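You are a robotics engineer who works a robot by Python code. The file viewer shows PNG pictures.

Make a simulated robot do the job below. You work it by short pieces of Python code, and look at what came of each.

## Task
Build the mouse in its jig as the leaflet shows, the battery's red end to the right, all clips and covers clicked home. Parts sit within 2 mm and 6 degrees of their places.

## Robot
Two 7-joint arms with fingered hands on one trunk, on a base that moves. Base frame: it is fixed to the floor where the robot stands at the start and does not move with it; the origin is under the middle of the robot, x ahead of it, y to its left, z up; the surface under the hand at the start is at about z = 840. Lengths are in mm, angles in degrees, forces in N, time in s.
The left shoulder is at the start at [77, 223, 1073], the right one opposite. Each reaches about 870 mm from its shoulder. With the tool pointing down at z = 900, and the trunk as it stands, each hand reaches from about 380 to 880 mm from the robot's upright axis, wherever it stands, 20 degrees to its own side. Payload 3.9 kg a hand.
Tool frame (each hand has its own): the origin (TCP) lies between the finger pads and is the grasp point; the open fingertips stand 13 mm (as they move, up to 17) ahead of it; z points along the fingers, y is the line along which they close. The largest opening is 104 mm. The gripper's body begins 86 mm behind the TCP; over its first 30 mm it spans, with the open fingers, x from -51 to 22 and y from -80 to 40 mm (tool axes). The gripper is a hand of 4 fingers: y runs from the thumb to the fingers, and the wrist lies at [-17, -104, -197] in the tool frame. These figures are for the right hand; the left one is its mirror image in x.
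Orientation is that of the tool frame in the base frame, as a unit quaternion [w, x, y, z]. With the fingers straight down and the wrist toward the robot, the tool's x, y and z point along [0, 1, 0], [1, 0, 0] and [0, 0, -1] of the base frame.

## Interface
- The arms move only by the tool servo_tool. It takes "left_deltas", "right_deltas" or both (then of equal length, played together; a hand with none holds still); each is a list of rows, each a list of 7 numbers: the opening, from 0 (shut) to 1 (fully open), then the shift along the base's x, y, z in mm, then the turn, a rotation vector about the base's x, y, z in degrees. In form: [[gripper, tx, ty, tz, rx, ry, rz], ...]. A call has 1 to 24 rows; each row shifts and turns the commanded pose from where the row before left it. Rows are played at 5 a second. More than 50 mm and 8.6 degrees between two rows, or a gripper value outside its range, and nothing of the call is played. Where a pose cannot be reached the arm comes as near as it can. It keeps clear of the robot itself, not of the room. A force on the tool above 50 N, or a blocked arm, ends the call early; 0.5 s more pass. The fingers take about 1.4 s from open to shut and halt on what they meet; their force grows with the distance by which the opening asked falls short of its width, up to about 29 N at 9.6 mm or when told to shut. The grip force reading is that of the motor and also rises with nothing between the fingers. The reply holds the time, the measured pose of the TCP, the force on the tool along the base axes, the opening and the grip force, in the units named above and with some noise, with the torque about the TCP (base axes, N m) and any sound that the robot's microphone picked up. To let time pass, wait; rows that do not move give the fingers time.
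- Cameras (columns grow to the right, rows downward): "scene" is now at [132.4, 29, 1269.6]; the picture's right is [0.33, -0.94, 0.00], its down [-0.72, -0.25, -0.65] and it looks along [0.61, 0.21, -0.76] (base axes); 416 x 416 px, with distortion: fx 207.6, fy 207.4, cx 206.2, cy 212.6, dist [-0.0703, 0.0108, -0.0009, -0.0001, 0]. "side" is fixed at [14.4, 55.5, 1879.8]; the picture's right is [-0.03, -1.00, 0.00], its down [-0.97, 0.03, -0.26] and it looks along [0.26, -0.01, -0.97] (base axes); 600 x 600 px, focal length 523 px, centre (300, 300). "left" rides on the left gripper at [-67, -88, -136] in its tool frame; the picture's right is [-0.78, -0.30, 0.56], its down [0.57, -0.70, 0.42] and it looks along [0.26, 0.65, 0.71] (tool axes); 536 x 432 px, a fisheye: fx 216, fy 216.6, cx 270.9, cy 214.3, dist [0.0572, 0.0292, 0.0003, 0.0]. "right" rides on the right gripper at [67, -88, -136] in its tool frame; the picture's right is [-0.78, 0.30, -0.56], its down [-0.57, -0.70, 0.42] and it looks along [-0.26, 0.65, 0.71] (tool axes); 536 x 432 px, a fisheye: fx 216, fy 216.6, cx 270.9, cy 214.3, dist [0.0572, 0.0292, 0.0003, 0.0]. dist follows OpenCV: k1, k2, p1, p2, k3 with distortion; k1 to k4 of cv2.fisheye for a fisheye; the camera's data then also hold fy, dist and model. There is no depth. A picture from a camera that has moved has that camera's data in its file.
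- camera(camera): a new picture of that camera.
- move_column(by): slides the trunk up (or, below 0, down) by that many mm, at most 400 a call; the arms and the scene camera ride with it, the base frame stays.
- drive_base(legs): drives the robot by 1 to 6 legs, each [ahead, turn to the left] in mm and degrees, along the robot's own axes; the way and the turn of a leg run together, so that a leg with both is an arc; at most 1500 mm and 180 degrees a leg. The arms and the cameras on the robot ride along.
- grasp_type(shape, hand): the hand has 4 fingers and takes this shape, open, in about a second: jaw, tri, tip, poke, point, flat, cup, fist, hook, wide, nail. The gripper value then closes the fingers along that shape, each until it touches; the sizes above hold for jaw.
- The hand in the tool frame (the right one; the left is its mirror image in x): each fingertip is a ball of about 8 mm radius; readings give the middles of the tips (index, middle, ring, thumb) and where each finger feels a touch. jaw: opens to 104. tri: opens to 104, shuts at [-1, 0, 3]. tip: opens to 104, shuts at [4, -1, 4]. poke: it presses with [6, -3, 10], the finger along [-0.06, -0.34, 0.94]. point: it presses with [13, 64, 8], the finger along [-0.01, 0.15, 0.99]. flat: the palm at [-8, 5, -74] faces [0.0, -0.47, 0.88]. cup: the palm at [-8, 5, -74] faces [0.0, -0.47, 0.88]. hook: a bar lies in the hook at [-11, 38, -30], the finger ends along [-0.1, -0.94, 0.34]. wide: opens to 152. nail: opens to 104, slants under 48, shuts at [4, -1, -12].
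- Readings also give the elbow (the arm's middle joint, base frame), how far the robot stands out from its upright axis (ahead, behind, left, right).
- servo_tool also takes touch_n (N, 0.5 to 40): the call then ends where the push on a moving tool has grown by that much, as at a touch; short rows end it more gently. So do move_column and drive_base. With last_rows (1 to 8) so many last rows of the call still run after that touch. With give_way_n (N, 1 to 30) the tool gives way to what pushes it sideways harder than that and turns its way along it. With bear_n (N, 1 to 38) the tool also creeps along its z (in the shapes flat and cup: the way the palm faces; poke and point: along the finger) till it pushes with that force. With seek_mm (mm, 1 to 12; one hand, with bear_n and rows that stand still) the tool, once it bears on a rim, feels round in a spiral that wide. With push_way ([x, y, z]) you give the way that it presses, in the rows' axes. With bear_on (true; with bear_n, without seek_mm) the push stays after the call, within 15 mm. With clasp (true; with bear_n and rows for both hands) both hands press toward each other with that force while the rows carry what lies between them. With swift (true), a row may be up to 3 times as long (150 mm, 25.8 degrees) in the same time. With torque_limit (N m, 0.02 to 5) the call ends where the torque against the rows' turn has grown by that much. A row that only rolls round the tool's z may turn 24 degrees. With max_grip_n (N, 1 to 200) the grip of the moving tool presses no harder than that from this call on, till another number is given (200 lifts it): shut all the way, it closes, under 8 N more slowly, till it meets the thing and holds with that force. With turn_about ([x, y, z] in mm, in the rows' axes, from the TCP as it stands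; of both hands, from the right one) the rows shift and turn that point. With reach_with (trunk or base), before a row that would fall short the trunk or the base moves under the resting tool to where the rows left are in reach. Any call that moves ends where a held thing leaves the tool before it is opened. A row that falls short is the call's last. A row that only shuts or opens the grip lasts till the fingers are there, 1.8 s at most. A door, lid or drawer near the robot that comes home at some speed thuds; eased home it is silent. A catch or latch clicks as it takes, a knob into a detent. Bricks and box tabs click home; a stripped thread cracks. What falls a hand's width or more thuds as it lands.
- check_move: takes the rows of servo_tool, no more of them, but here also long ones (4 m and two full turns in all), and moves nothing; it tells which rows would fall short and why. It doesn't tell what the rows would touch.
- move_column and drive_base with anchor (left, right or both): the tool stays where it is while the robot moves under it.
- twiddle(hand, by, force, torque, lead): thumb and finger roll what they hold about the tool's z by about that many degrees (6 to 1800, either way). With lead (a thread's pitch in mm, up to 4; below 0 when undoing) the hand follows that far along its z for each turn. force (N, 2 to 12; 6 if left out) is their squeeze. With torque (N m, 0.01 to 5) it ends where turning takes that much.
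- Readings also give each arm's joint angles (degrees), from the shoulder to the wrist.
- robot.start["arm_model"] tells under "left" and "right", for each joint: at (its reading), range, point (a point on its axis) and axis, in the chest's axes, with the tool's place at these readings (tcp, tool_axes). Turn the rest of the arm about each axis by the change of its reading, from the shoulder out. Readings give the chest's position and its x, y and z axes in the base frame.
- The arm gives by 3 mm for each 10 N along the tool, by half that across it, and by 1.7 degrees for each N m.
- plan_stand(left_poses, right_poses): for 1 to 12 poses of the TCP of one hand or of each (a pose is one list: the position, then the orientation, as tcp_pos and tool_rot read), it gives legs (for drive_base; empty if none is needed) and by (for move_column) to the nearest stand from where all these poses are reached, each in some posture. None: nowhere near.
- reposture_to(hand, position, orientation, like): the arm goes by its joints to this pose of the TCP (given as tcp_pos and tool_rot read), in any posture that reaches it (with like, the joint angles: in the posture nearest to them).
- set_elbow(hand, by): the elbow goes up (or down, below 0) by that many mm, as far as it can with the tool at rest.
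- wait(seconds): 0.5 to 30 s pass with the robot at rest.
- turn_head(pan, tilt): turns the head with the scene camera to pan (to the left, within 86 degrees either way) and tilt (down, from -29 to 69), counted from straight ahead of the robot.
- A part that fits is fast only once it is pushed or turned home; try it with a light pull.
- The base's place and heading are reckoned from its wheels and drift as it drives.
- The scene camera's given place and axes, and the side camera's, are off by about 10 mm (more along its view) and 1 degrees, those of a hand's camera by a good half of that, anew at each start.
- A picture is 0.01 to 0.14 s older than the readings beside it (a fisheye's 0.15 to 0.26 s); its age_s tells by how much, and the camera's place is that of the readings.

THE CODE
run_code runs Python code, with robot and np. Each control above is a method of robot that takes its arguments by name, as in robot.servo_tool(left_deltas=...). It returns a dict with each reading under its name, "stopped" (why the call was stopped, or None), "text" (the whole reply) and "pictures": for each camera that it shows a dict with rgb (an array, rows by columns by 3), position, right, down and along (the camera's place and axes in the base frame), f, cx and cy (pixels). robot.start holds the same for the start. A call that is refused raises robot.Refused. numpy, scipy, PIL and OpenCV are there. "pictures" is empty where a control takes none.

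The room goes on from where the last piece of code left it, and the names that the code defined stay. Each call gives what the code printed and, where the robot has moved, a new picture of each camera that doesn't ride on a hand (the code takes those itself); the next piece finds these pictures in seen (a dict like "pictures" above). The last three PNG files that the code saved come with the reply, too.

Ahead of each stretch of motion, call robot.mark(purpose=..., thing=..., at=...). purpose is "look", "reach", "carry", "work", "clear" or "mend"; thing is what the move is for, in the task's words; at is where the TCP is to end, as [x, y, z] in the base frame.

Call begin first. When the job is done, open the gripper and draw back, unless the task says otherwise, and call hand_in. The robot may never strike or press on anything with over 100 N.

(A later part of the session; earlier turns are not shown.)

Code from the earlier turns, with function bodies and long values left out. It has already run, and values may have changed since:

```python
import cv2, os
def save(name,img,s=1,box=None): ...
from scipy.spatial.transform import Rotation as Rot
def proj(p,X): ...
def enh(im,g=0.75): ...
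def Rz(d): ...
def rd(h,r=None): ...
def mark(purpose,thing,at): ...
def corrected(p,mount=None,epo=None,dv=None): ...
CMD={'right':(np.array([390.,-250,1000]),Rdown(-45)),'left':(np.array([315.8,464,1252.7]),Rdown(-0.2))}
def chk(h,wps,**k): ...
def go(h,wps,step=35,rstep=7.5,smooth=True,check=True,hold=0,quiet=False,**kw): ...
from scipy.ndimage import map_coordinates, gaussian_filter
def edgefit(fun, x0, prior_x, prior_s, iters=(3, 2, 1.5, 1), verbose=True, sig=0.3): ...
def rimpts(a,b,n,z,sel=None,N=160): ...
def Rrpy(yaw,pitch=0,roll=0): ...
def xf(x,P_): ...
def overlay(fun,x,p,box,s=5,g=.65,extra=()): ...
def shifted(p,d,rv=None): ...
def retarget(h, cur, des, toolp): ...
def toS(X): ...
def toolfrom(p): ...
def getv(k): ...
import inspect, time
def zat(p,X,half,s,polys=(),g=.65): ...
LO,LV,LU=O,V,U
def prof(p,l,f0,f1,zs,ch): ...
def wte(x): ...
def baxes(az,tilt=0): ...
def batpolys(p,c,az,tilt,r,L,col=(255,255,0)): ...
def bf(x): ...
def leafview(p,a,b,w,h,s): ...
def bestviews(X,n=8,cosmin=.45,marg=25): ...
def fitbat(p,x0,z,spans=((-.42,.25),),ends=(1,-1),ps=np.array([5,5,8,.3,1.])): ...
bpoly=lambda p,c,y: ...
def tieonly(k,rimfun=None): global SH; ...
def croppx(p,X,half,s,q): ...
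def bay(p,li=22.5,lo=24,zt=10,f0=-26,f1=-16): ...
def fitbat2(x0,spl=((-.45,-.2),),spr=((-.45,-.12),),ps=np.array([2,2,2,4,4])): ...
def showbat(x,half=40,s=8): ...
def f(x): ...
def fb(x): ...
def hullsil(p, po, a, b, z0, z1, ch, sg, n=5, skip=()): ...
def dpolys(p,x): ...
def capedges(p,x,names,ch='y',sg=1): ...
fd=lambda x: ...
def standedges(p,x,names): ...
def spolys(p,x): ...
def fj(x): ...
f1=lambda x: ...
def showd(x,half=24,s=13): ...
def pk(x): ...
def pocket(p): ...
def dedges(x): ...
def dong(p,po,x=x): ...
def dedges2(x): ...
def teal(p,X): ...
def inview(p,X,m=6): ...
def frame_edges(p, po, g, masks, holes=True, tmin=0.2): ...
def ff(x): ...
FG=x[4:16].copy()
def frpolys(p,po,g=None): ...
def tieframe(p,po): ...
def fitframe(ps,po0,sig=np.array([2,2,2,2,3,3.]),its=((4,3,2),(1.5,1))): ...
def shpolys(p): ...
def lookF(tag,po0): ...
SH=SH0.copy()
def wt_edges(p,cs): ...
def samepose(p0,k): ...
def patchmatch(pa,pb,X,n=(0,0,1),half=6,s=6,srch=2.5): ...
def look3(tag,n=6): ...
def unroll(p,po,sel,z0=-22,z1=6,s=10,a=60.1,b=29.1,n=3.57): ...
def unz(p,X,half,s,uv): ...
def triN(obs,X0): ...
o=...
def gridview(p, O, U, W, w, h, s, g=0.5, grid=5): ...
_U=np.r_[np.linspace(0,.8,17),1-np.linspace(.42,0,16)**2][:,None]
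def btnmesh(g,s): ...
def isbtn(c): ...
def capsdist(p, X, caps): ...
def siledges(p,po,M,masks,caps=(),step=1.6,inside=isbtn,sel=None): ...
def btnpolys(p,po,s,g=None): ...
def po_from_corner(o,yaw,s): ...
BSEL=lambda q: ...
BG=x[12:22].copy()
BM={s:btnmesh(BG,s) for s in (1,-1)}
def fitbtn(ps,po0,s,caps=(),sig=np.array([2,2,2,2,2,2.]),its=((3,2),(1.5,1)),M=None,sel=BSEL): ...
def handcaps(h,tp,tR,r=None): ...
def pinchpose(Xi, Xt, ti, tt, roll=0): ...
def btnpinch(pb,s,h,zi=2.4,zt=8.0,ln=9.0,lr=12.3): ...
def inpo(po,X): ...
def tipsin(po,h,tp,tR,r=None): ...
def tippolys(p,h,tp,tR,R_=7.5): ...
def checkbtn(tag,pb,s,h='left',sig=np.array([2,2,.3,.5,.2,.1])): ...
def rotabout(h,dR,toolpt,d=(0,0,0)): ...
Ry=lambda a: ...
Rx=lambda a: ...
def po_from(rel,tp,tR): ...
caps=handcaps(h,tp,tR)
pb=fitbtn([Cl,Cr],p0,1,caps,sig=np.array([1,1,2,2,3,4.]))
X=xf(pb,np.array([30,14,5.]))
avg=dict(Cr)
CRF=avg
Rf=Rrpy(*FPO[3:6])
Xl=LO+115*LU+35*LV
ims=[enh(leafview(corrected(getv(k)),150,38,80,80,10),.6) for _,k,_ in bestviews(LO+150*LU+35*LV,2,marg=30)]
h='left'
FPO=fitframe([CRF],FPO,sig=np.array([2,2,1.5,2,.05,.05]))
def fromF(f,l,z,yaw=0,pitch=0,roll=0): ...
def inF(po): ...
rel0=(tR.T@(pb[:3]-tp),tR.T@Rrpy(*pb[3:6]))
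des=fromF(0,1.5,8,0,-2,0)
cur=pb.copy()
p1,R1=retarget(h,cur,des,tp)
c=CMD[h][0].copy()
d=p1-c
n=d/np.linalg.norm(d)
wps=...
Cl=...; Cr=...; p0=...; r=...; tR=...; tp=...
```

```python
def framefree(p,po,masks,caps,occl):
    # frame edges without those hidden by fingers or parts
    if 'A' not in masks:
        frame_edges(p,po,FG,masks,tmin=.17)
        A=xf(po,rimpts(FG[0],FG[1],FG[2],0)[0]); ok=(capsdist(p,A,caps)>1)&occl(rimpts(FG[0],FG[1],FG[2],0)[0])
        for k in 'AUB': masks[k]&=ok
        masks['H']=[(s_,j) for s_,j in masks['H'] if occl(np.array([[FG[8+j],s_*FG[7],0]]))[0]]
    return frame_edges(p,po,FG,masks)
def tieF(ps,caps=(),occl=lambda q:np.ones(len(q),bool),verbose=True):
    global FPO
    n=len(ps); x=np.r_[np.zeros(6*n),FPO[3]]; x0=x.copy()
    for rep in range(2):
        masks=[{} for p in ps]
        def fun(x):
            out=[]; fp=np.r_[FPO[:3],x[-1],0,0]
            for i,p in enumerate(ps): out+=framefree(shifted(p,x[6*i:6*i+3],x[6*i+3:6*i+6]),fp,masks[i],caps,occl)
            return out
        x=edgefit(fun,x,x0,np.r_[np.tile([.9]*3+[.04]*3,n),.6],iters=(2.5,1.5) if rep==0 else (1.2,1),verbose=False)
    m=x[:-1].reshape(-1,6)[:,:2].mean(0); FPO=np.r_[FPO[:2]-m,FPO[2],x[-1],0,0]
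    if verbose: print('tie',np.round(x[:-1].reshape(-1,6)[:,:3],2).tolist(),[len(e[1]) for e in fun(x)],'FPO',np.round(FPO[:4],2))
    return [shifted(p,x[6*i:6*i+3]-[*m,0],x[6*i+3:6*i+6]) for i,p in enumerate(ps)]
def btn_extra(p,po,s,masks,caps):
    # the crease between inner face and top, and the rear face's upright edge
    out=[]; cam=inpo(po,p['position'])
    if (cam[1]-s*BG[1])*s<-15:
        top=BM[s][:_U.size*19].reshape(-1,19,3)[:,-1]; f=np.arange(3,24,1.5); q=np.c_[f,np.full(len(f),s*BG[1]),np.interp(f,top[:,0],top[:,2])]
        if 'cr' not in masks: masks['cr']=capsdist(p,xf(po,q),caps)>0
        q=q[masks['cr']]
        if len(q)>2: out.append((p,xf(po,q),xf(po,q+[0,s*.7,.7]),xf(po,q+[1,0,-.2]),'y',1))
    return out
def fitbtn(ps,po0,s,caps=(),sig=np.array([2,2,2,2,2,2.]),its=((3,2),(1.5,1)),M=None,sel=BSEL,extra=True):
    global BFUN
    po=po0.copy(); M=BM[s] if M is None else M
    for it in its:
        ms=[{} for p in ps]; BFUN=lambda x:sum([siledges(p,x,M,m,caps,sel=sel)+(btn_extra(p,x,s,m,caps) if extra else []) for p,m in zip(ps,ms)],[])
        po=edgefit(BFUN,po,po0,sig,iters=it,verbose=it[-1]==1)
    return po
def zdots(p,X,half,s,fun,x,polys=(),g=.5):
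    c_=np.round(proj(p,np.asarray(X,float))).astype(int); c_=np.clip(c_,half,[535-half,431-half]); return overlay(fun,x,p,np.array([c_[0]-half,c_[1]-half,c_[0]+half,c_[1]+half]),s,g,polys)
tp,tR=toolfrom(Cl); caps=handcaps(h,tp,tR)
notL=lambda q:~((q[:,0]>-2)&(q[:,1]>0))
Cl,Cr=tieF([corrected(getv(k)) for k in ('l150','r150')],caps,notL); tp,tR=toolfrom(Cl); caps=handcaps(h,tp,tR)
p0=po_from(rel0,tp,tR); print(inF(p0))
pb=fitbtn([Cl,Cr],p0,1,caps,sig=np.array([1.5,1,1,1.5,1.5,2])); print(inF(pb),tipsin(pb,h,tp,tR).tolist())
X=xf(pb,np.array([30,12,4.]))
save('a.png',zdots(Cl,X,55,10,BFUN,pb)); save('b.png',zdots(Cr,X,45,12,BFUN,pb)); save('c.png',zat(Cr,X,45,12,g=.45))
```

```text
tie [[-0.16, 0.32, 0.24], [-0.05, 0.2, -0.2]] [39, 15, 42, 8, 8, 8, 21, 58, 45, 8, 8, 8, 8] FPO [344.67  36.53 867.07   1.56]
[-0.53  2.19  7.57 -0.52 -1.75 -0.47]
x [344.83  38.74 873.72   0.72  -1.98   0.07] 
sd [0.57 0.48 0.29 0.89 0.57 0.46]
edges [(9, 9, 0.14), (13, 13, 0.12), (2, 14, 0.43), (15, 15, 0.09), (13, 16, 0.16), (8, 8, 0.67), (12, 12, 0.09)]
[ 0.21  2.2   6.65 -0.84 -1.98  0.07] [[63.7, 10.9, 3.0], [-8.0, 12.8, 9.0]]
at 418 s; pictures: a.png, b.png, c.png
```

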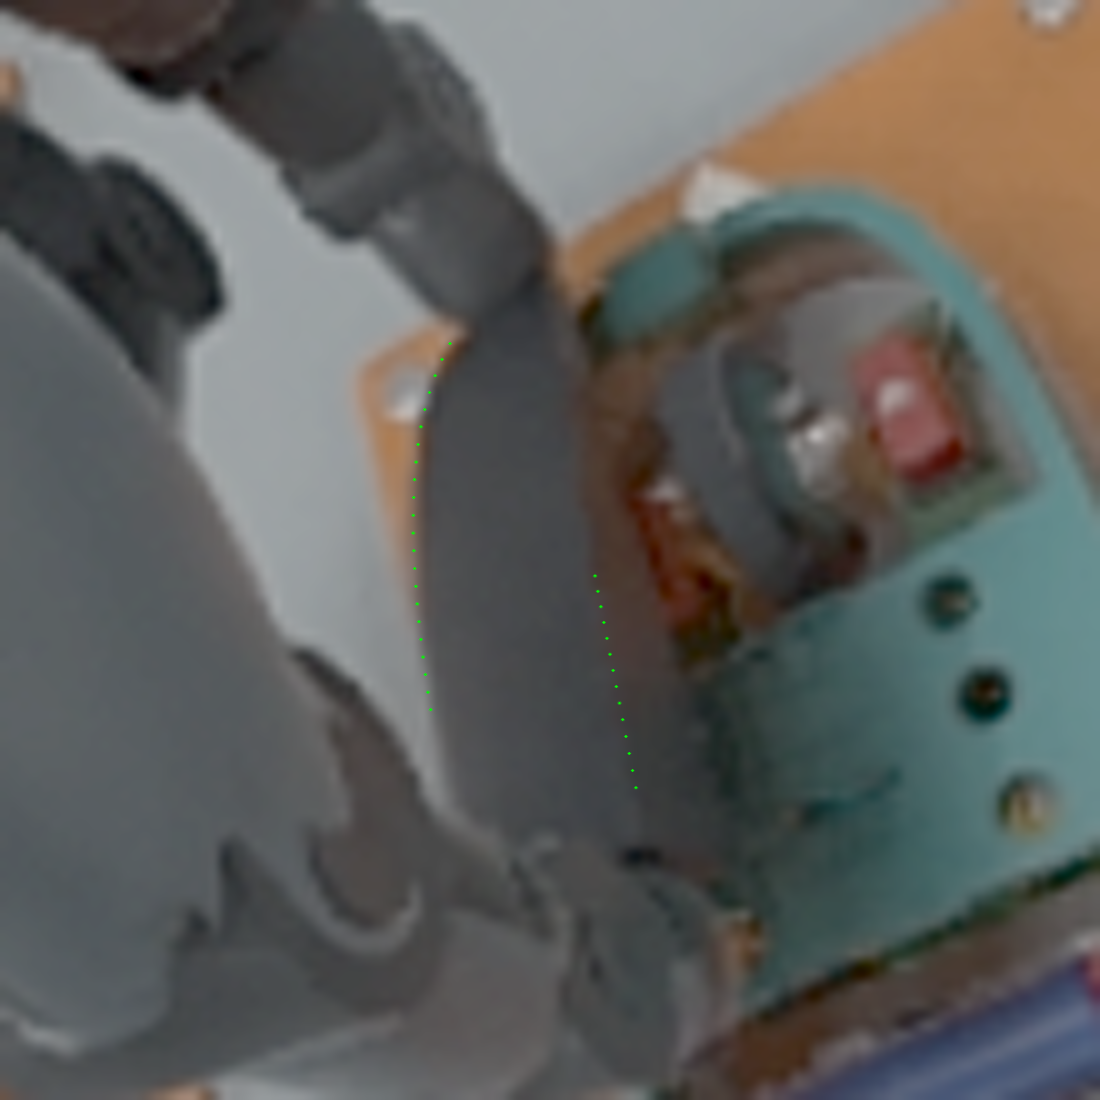

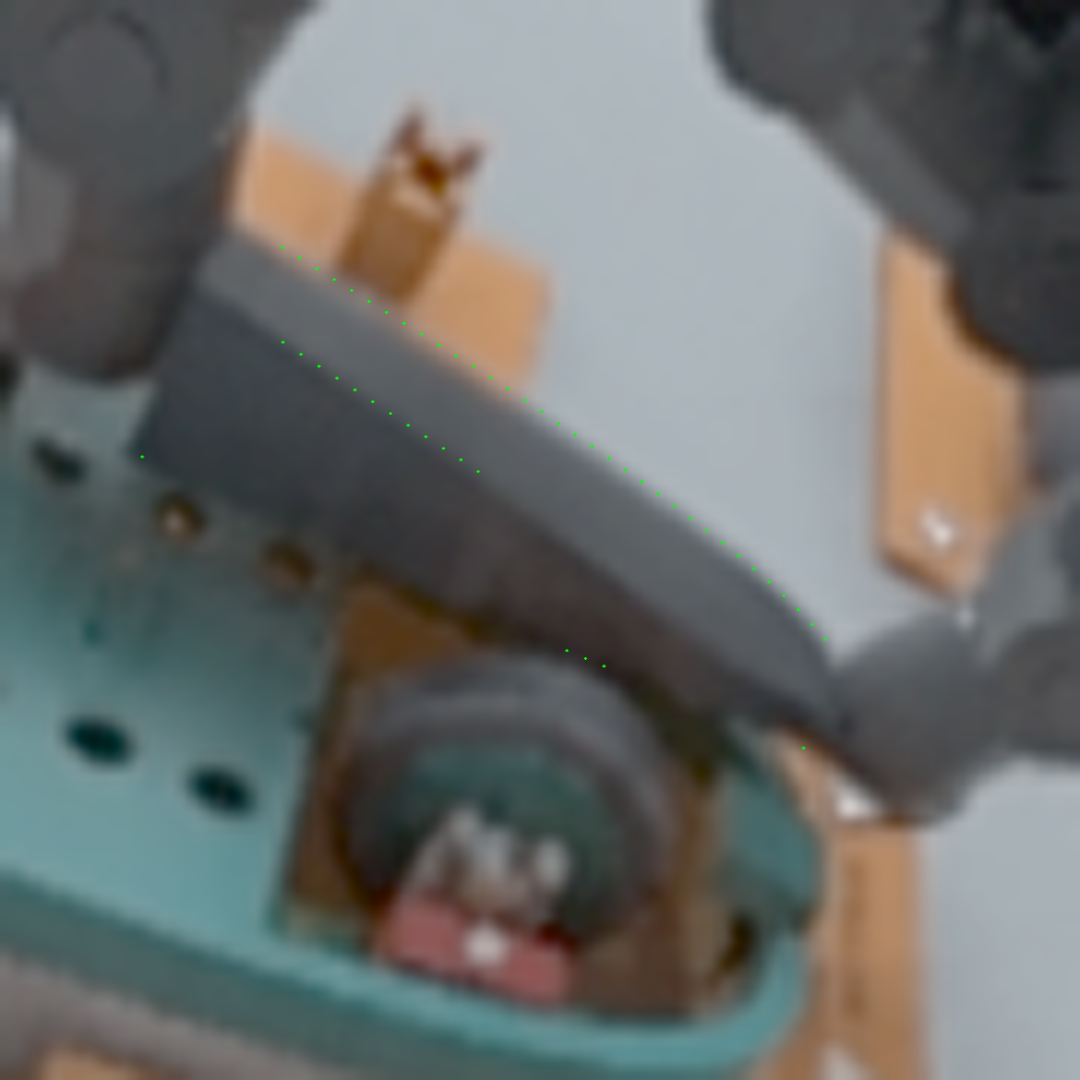

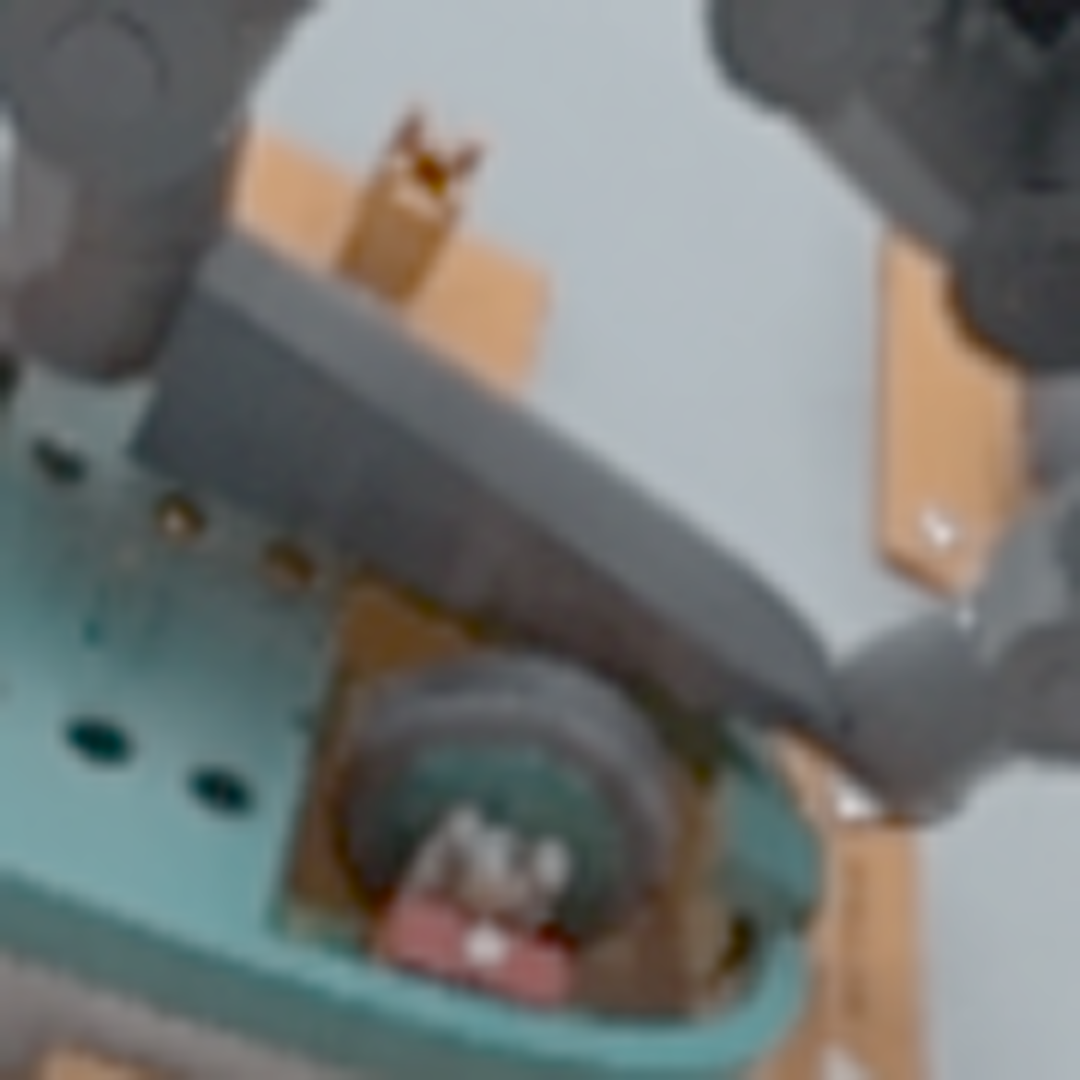

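```python
import matplotlib; matplotlib.use('Agg'); import matplotlib.pyplot as plt
def prof(p,po,line,dirv,ts):
    X=np.asarray(line,float)[None]+ts[:,None,None]*np.asarray(dirv,float)
    u=proj(p,xf(po,X.reshape(-1,3))); im=p['rgb'].astype(float)
    return np.stack([map_coordinates(im[...,i],[u[:,1],u[:,0]],order=3) for i in range(3)],1).reshape(len(ts),-1,3).mean(1)
def btnprofs(Cl,Cr,pb,s,name='a.png'):
    top=BM[s][:_U.size*19].reshape(-1,19,3)[:,-1]; cr=lambda f:np.c_[f,np.full(len(f),s*BG[1]),np.interp(f,top[:,0],top[:,2])]; bo=lambda f:np.c_[f,np.full(len(f),s*BG[1]),0*f]
    re=lambda z,l=BG[1]:np.c_[0*z,np.full(len(z),s*l),z]; ts=np.arange(-4,4.01,.1); L=np.linspace
    items=[('R rear low (f)',Cr,re(L(1,3.5,8)),(1,0,0)),('R rear top (f)',Cr,np.c_[np.zeros(8),s*L(7,11,8),np.full(8,15.2)],(1,0,0)),('R bottom f2-16 (z)',Cr,bo(L(2,16,20)),(0,0,1)),('R crease f2-20 (z)',Cr,cr(L(2,20,20)),(0,0,1)),('R crease f25-42 (z)',Cr,cr(L(25,42,20)),(0,0,1)),
           ('L bottom f2-12 (l)',Cl,bo(L(2,12,20)),(0,s,0)),('L bottom f22-40 (l)',Cl,bo(L(22,40,20)),(0,s,0)),('L bottom f50-57 (l)',Cl,bo(L(50,57,10)),(0,s,0)),('L crease f3-20 (l)',Cl,cr(L(3,20,20)),(0,s,0)),('L crease f25-42 (l)',Cl,cr(L(25,42,20)),(0,s,0))]
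    fig,ax=plt.subplots(2,5,figsize=(17,7))
    for a,(nm,p,ln,dv) in zip(ax.ravel(),items):
        v=prof(p,pb,ln,dv,ts)
        for i,c in enumerate('rgb'): a.plot(ts,v[:,i],c)
        a.set_title(nm); a.grid(); a.set_xticks(range(-4,5))
    plt.tight_layout(); plt.savefig(name,dpi=90); plt.close()
btnprofs(Cl,Cr,pb,1); print(BG)
Rb=Rrpy(*pb[3:6]); o=xf(pb,np.array([0,BG[1],0]))
save('b.png',np.vstack([gridview(p,o,Rb[:,0],Rb[:,2],70,25,16,g=.45) for p in (Cr,Cl)]))
```

```text
Traceback (most recent call last):
  File "code286", line 1, in <module>
    import matplotlib; matplotlib.use('Agg'); import matplotlib.pyplot as plt
    ^^^^^^^^^^^^^^^^^
ModuleNotFoundError: No module named 'matplotlib'
at 418 s; pictures: none, as the robot has not moved
```

```python
def prof(p,po,line,dirv,ts):
    X=np.asarray(line,float)[None]+ts[:,None,None]*np.asarray(dirv,float)
    u=proj(p,xf(po,X.reshape(-1,3))); im=p['rgb'].astype(float)
    return np.stack([map_coordinates(im[...,i],[u[:,1],u[:,0]],order=3) for i in range(3)],1).reshape(len(ts),-1,3).mean(1)
def plotprof(ts,v,title,w=340,hh=300):
    im=np.full((hh,w,3),255,np.uint8); lo,hi=v.min()-1,v.max()+1; X=lambda t:(t-ts[0])/(ts[-1]-ts[0])*(w-20)+10
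    for t in range(int(ts[0]),int(ts[-1])+1):
        cv2.line(im,(int(X(t)),22),(int(X(t)),hh-16),(0,0,0) if t==0 else (210,210,210),1); cv2.putText(im,str(t),(int(X(t))-6,hh-3),0,.4,(0,0,0),1)
    for i,c in enumerate(((255,0,0),(0,170,0),(0,0,255))):
        cv2.polylines(im,[np.round(np.c_[X(ts),hh-18-(v[:,i]-lo)/(hi-lo)*(hh-42)]*16).astype(np.int32)],False,c,1,cv2.LINE_AA,4)
    cv2.putText(im,'%s %d..%d'%(title,lo,hi),(5,15),0,.5,(0,0,0),1); return im
def plotprofs(items,po,name='a.png',nc=5):
    ts=np.arange(-4,4.01,.1); ims=[plotprof(ts,prof(p,po,ln,dv,ts),nm) for nm,p,ln,dv in items]; ims+=[ims[0]*0]*(-len(ims)%nc)
    save(name,np.vstack([np.hstack(ims[i:i+nc]) for i in range(0,len(ims),nc)]))
def btnprofs(Cl,Cr,pb,s,name='a.png'):
    top=BM[s][:_U.size*19].reshape(-1,19,3)[:,-1]; cr=lambda f:np.c_[f,np.full(len(f),s*BG[1]),np.interp(f,top[:,0],top[:,2])]; bo=lambda f:np.c_[f,np.full(len(f),s*BG[1]),0*f]
    re=lambda z,l=BG[1]:np.c_[0*z,np.full(len(z),s*l),z]; L=np.linspace
    items=[('R rear low (f)',Cr,re(L(1,3.5,8)),(1,0,0)),('R rear top (f)',Cr,np.c_[np.zeros(8),s*L(7,11,8),np.full(8,15.2)],(1,0,0)),('R bottom f2-16 (z)',Cr,bo(L(2,16,20)),(0,0,1)),('R crease f2-20 (z)',Cr,cr(L(2,20,20)),(0,0,1)),('R crease f25-42 (z)',Cr,cr(L(25,42,20)),(0,0,1)),
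           ('L bottom f2-12 (l)',Cl,bo(L(2,12,20)),(0,s,0)),('L bottom f22-40 (l)',Cl,bo(L(22,40,20)),(0,s,0)),('L bottom f50-57 (l)',Cl,bo(L(50,57,10)),(0,s,0)),('L crease f3-20 (l)',Cl,cr(L(3,20,20)),(0,s,0)),('L crease f25-42 (l)',Cl,cr(L(25,42,20)),(0,s,0))]
    plotprofs(items,pb,name)
btnprofs(Cl,Cr,pb,1); print(BG)
Rb=Rrpy(*pb[3:6]); o=xf(pb,np.array([0,BG[1],0]))
save('b.png',np.vstack([gridview(p,o,Rb[:,0],Rb[:,2],70,25,16,g=.45) for p in (Cr,Cl)]))
```

```text
[ 0.03335261  5.61028144 60.09942138 29.04993909  3.57309112 15.63061381 11.31833727  5.29164904  2.90230893  2.87641377]
at 418 s; pictures: a.png, b.png
```

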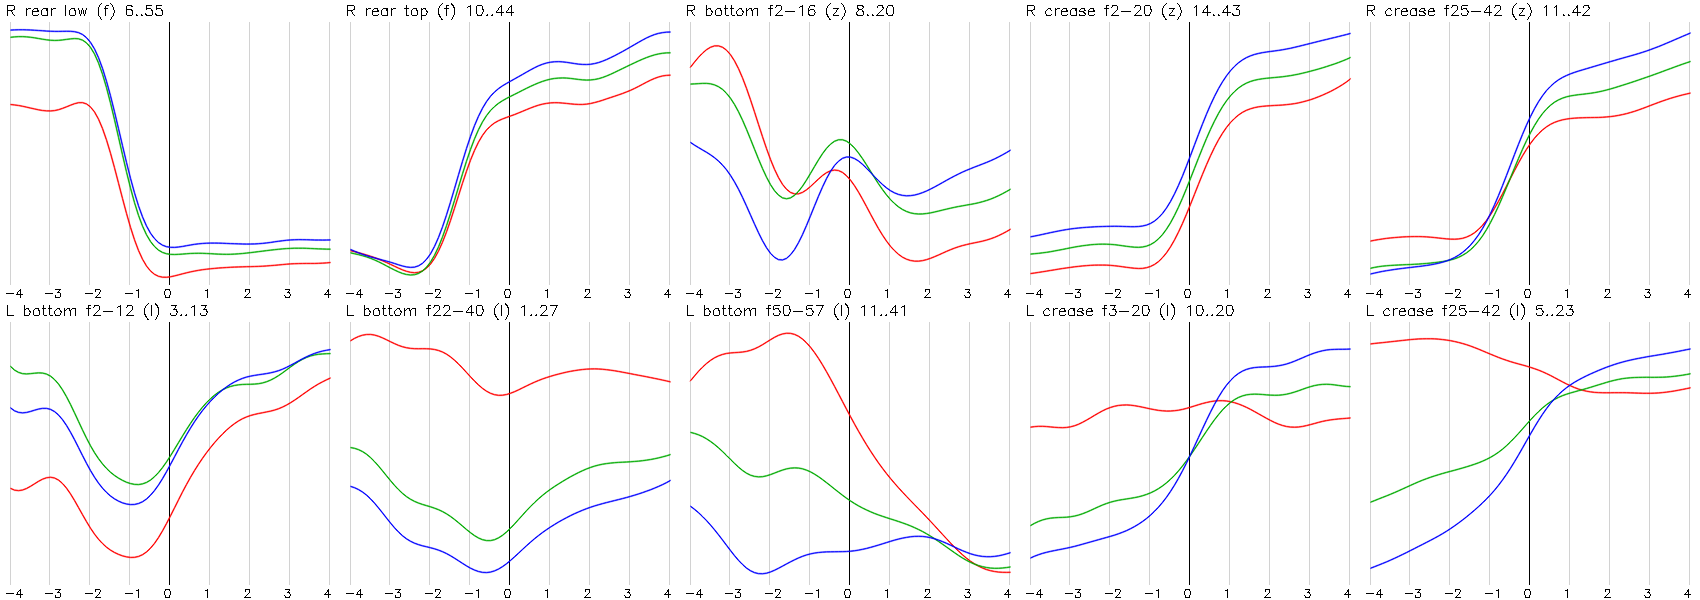

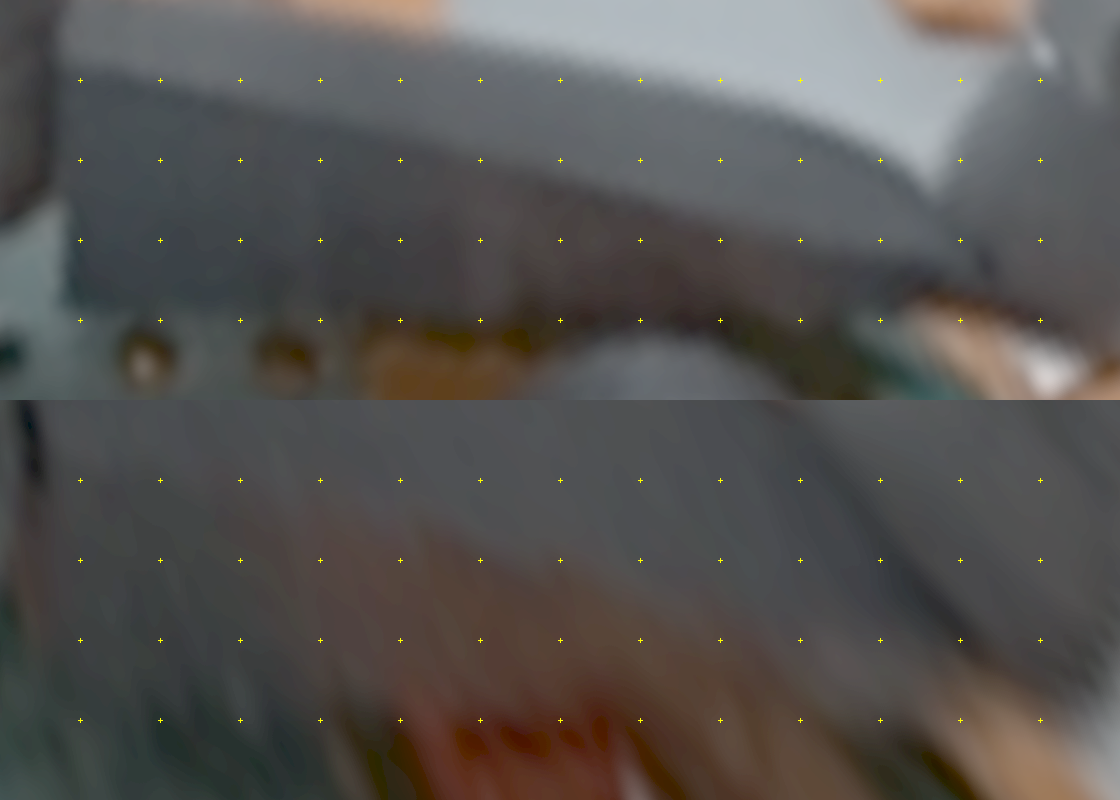

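```python
BG[0]=.45; BG[1]=5.85; BG[5:9]=[15.05,10.4,4.4,2.6]; BM={s:btnmesh(BG,s) for s in (1,-1)}
cur=fromF(-1.45,1.97,7.35,-0.85,-2.4,0); rel0=(tR.T@(cur[:3]-tp),tR.T@Rrpy(*cur[3:6]))
des=fromF(0,0,4.4,0,-2.4,0)
p1,R1=retarget(h,cur,des,tp); print(p1-CMD[h][0])
mark('carry','left button',p1)
r=go(h,[(p1+[0,0,1.8],R1,None,1.5),(p1,R1,None,1.5)],smooth=False,hold=3); print(r['left_fingertips'])
def lookB(tag,s,rel,occl,h='left'):
    ps=look3(tag,10); tp,tR=toolfrom(ps[h=='right']); Cl,Cr=tieF(ps,handcaps(h,tp,tR),occl); tp,tR=toolfrom(Cl if h=='left' else Cr); p0=po_from(rel,tp,tR); print('by the hand',inF(p0))
    btnprofs(Cl,Cr,p0,s); X=xf(p0,np.array([25,s*8,2.]))
    save('b.png',np.hstack([zat(Cl,X,60,7,g=.45),zat(Cr,X,42,10,g=.45)]))
    return Cl,Cr,p0,tp,tR
Cl,Cr,pb,tp,tR=lookB('151',1,rel0,notL)
```

```text
[ 1.23681832 -1.46900816 -2.95      ]
left t=419.9 p=[374.   54.3 880. ] cam-p=[374.2  53.4 881.5] yaw 8.4 tilt [-2.45 -0.07] F=[-0.1 -0.6  0.2] M=[ 0.01  0.01 -0.02] w=55.4 gf=5.0 q [ 111   24 -113  112   63  -64  130] elb [ 252  345 1286] chest z 1167.2
  >> left_mean force: [0.06, -0.01, 0.26]
  >> left_touch: [[-10.0, 27.4, 4.6], -, -, [-0.3, -31.0, 2.7]]
  >> right_mean force: [-0.11, 0.29, -0.14]
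  >> left joints allow a turn about the tool's z of: [210.0, -80.0]
   cmd [377.2  52.3 882. ] out [284.0, 428.0]
[[-9.9, 33.1, 4.1], [10.8, -2.3, -55.0], [30.2, -6.6, -61.8], [0.0, -38.2, 3.7]]
l151 dv [ 0.13  1.21  0.36 -0.04  0.04 -0.07] 52 ['sFL', 'sFR', 'sNL', 'sNR']
r151 dv [ 0.08  1.45 -0.05 -0.08  0.08  0.02] 23 ['sFR', 'sNR', 'tNR']
tie [[0.07, 0.1, 0.03], [0.06, -0.09, -0.21]] [39, 42, 8, 8, 8, 21, 58, 46, 8, 8, 8] FPO [344.61  36.53 867.07   1.68]
by the hand [-1.08 -0.31  4.65  0.19 -2.4   0.03]
at 420 s; pictures: scene, side, a.png, b.png
```

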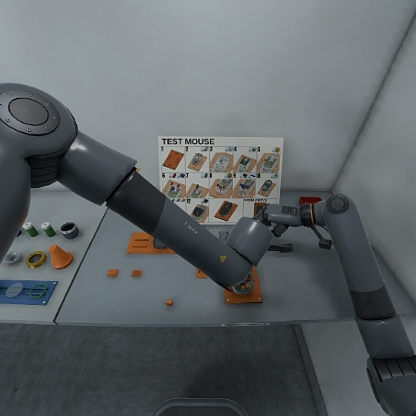

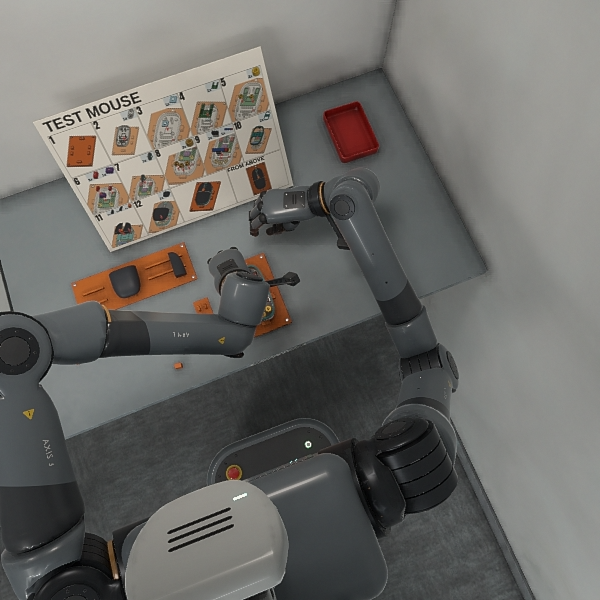

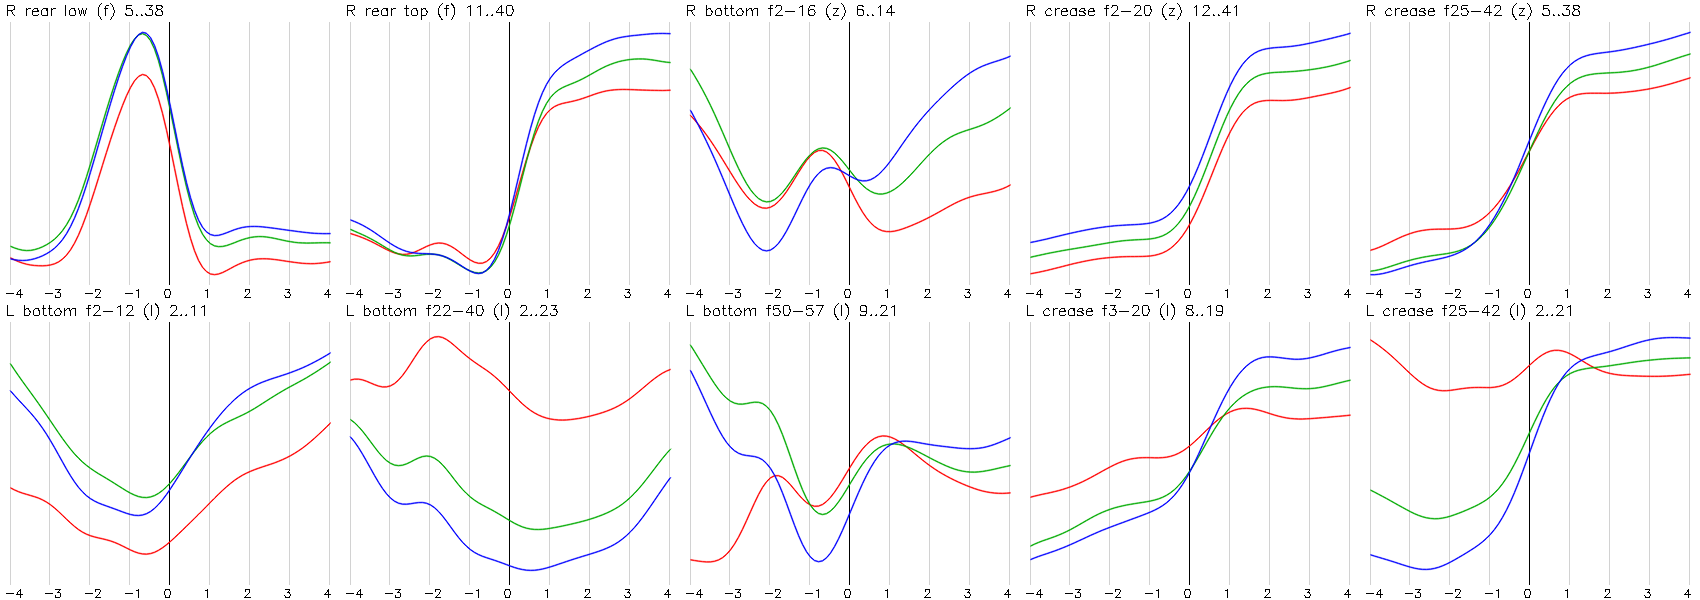

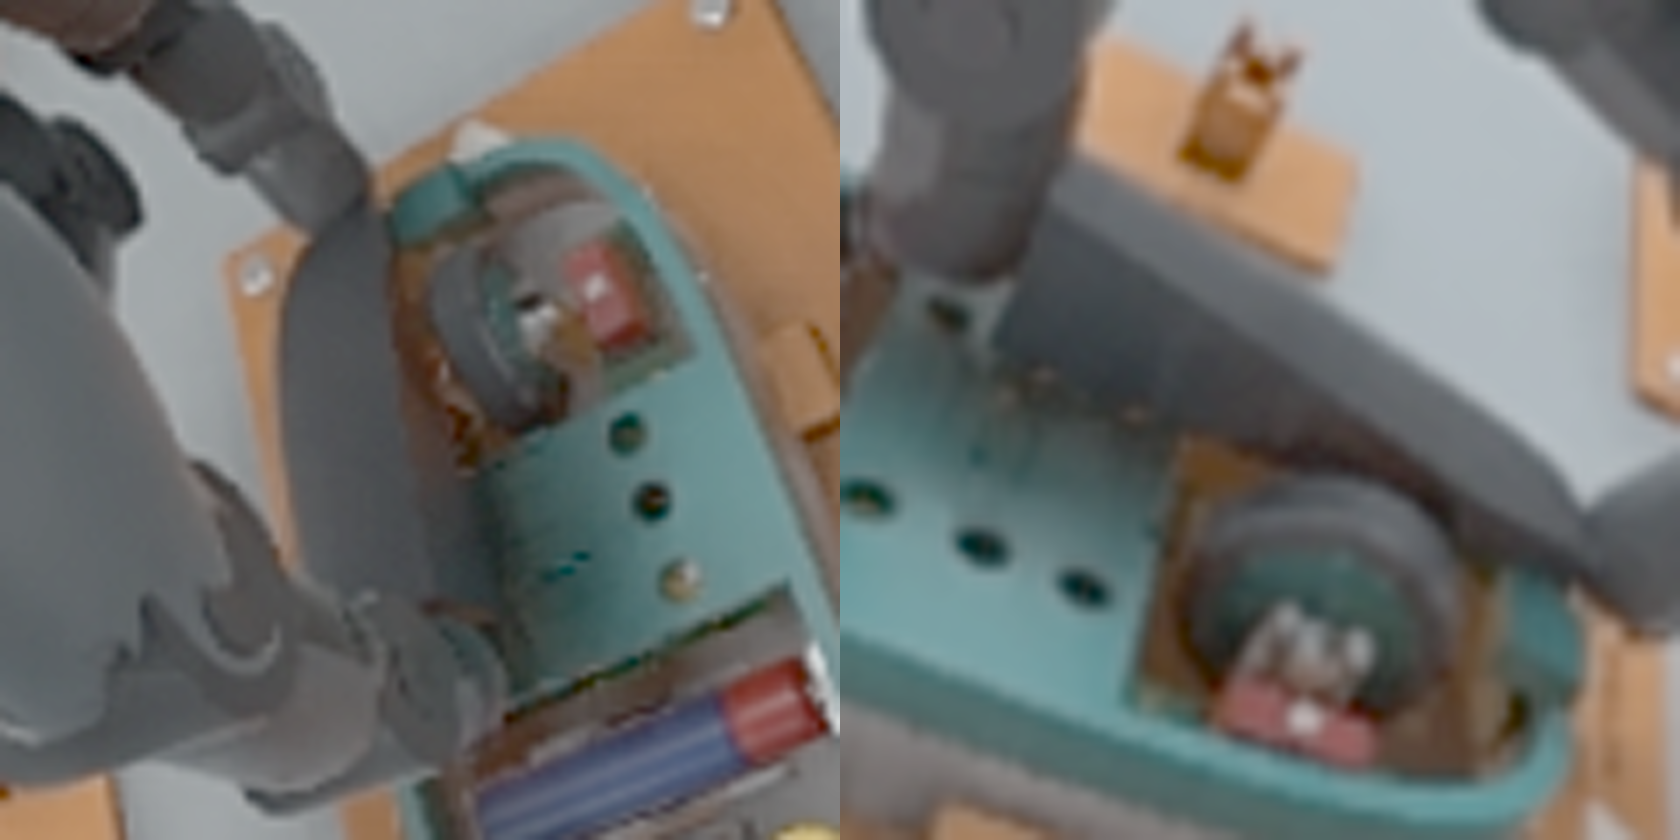

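```python
cur=fromF(-1.33,-0.1,4.75,0.15,-2.4,0); rel0=(tR.T@(cur[:3]-tp),tR.T@Rrpy(*cur[3:6]))
p1=CMD[h][0]+Rz(FPO[3])@np.array([1.35,0.05,-1.0])
mark('carry','left button',p1)
r=go(h,[(p1,None,None,2)],smooth=False,hold=3); print(r['left_fingertips'])
Cl,Cr,pb,tp,tR=lookB('152',1,rel0,notL)
```

```text
left t=420.8 p=[376.1  53.9 879.8] cam-p=[376.1  54.4 880.3] yaw 8.4 tilt [-2.41 -0.12] F=[0.2 0.3 0.4] M=[0.05 0.02 0.01] w=55.7 gf=4.9 q [ 111   24 -114  112   64  -64  130] elb [ 245  340 1285] chest z 1167.2
  >> left_mean force: [-0.03, -0.1, 0.24]
  >> left_touch: [[-9.4, 27.0, 4.6], -, -, [-0.8, -30.8, 2.8]]
  >> right_mean force: [0.05, -0.41, -0.25]
  >> left joints allow a turn about the tool's z of: [210.0, -80.0]
   cmd [378.5  52.4 881. ] out [282.0, 428.0]
[[-9.9, 33.1, 4.1], [10.8, -2.3, -55.0], [29.9, -4.3, -63.3], [0.0, -38.2, 3.7]]
l152 dv [ 0.3   0.23  0.37  0.    0.07 -0.11] 52 ['sFL', 'sFR', 'sNL', 'sNR']
r152 dv [ 0.2   1.42  0.04 -0.08  0.08  0.02] 23 ['sFR', 'sNR', 'tNR']
tie [[-0.16, -0.12, 0.15], [-0.16, -0.22, -0.27]] [40, 42, 8, 8, 8, 21, 58, 46, 8, 8, 8] FPO [344.77  36.71 867.07   1.73]
by the hand [ 0.54 -0.33  3.69  0.11 -2.41 -0.01]
at 421 s; pictures: scene, side, a.png, b.png
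```

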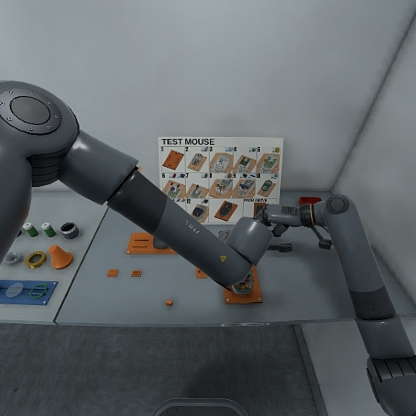

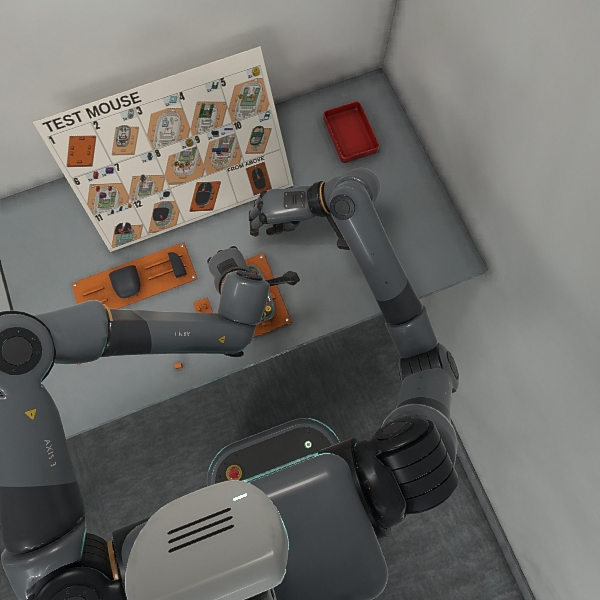

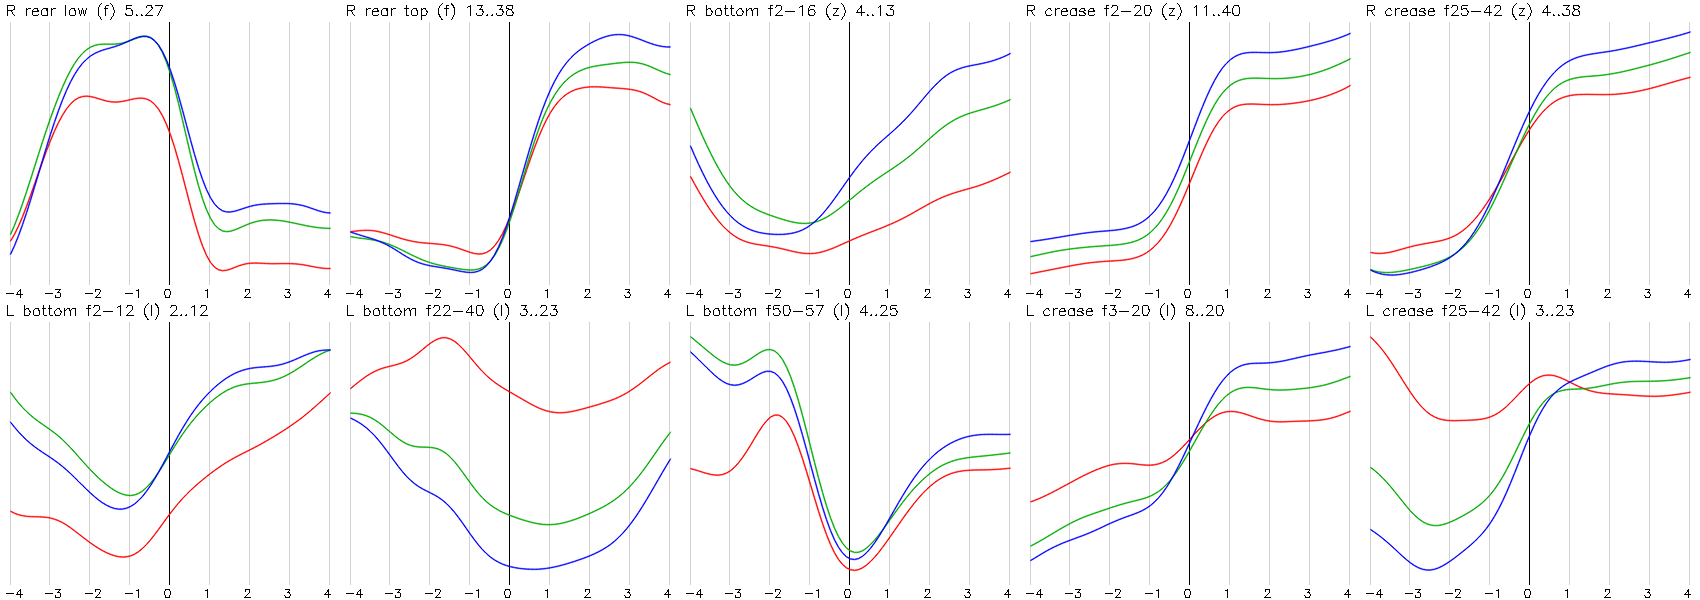

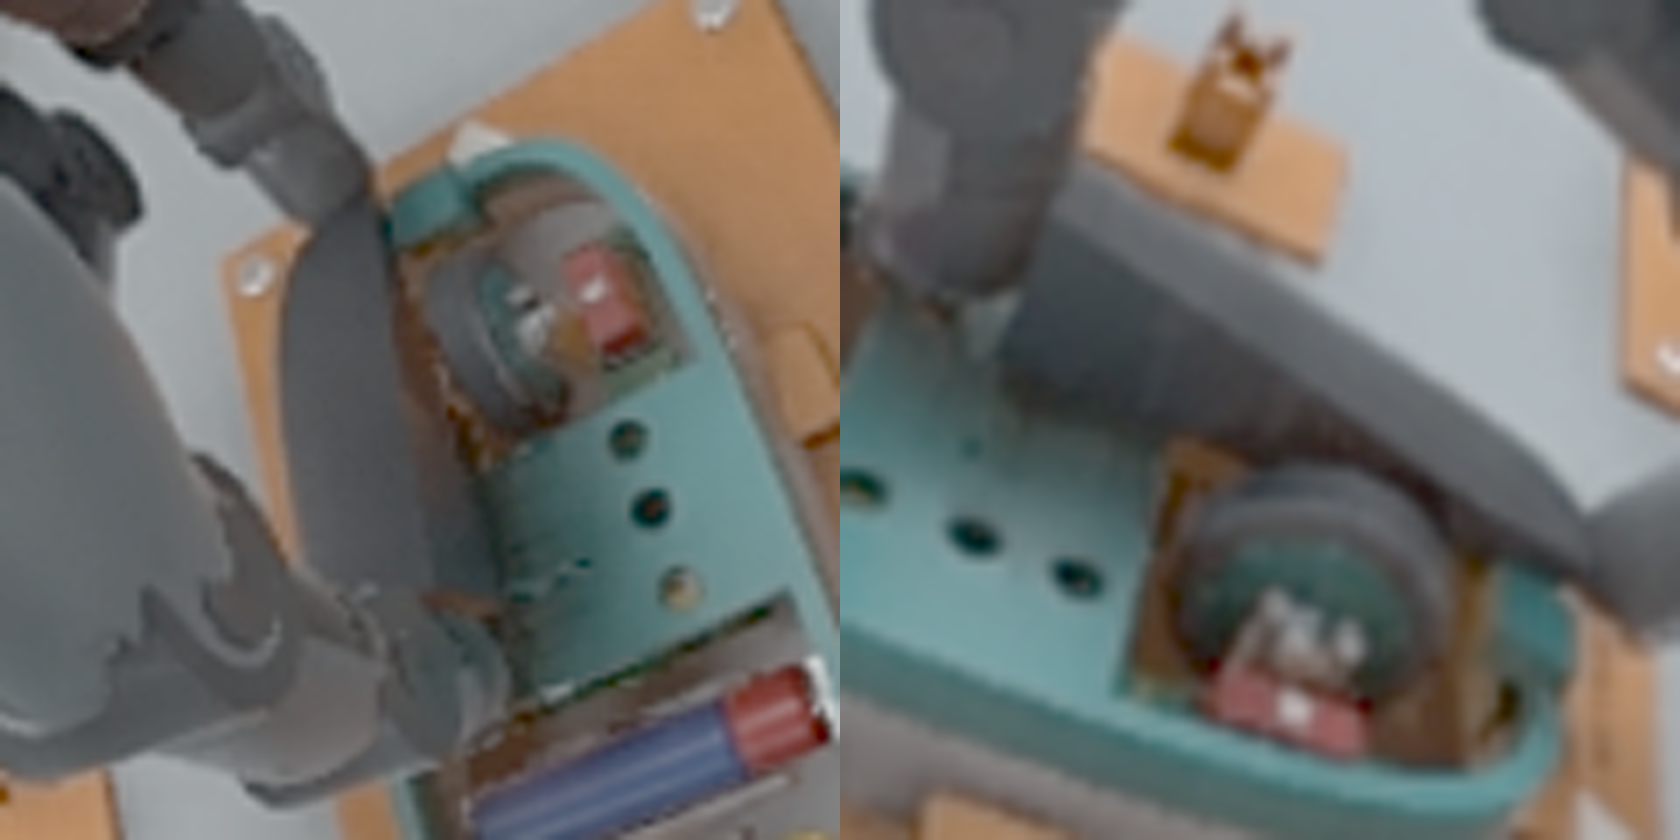

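```python
z0=rd(h)[0][2]
p1=CMD[h][0]+Rz(FPO[3])@np.array([-0.2,0.4,0])
mark('carry','left button',p1-[0,0,3.7])
r=go(h,[(p1-[0,0,.3],None,None,2),(p1-[0,0,5.5],None,None,.9)],smooth=False,touch_n=2.5); print(r['left_fingertips'],'sank',rd(h)[0][2]-z0)
CMD[h]=(np.r_[p1[:2],CMD[h][0][2]],R1); time.sleep(.3)
Cl,Cr,pb,tp,tR=lookB('153',1,rel0,notL)
```

```text
left t=422.9 p=[376.1  54.7 877.1] cam-p=[375.3  53.4 877.8] yaw 8.3 tilt [-2.62 -0.13] F=[0.5 0.6 0.7] M=[-0.02  0.1  -0.02] w=55.5 gf=5.4 q [ 111   24 -114  112   63  -64  130] elb [ 245  339 1284] chest z 1167.2
  >> left_touch: [[-10.1, 27.6, 5.1], -, -, [-0.7, -32.9, 4.5]]
  >> left joints allow a turn about the tool's z of: [210.0, -80.0]
  >> heard: snap
  >> stopped in row 7 (left hand): the force on the tool changed by as much as was asked; the commanded pose now lies on the row's line, as far along as the tool got
  STOPPED: stopped in row 7 (left hand): the force on the tool changed by as much as was asked; the commanded pose now lies on the row's line, as far along as the tool got
   cmd [376.1  54.7 877.1] out [282.0, 428.0]
[[-9.7, 32.1, 4.4], [10.8, -2.3, -55.0], [29.9, -4.3, -63.3], [0.0, -38.2, 3.7]] sank -2.699999999999932
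l153 dv [ 0.67  1.1  -0.09 -0.01  0.07 -0.06] 51 ['sFL', 'sFR', 'sNL', 'sNR']
r153 dv [ 0.29  1.48 -0.33 -0.09  0.09  0.01] 24 ['sFR', 'sNR', 'tNR']
tie [[0.15, 0.2, 0.27], [0.2, -0.05, -0.01]] [39, 10, 42, 8, 8, 8, 21, 58, 45, 8, 8, 8] FPO [344.59  36.63 867.07   1.53]
by the hand [ 0.15 -0.2   0.97  0.27 -2.2  -0.03]
at 423 s; pictures: scene, side, a.png, b.png
```

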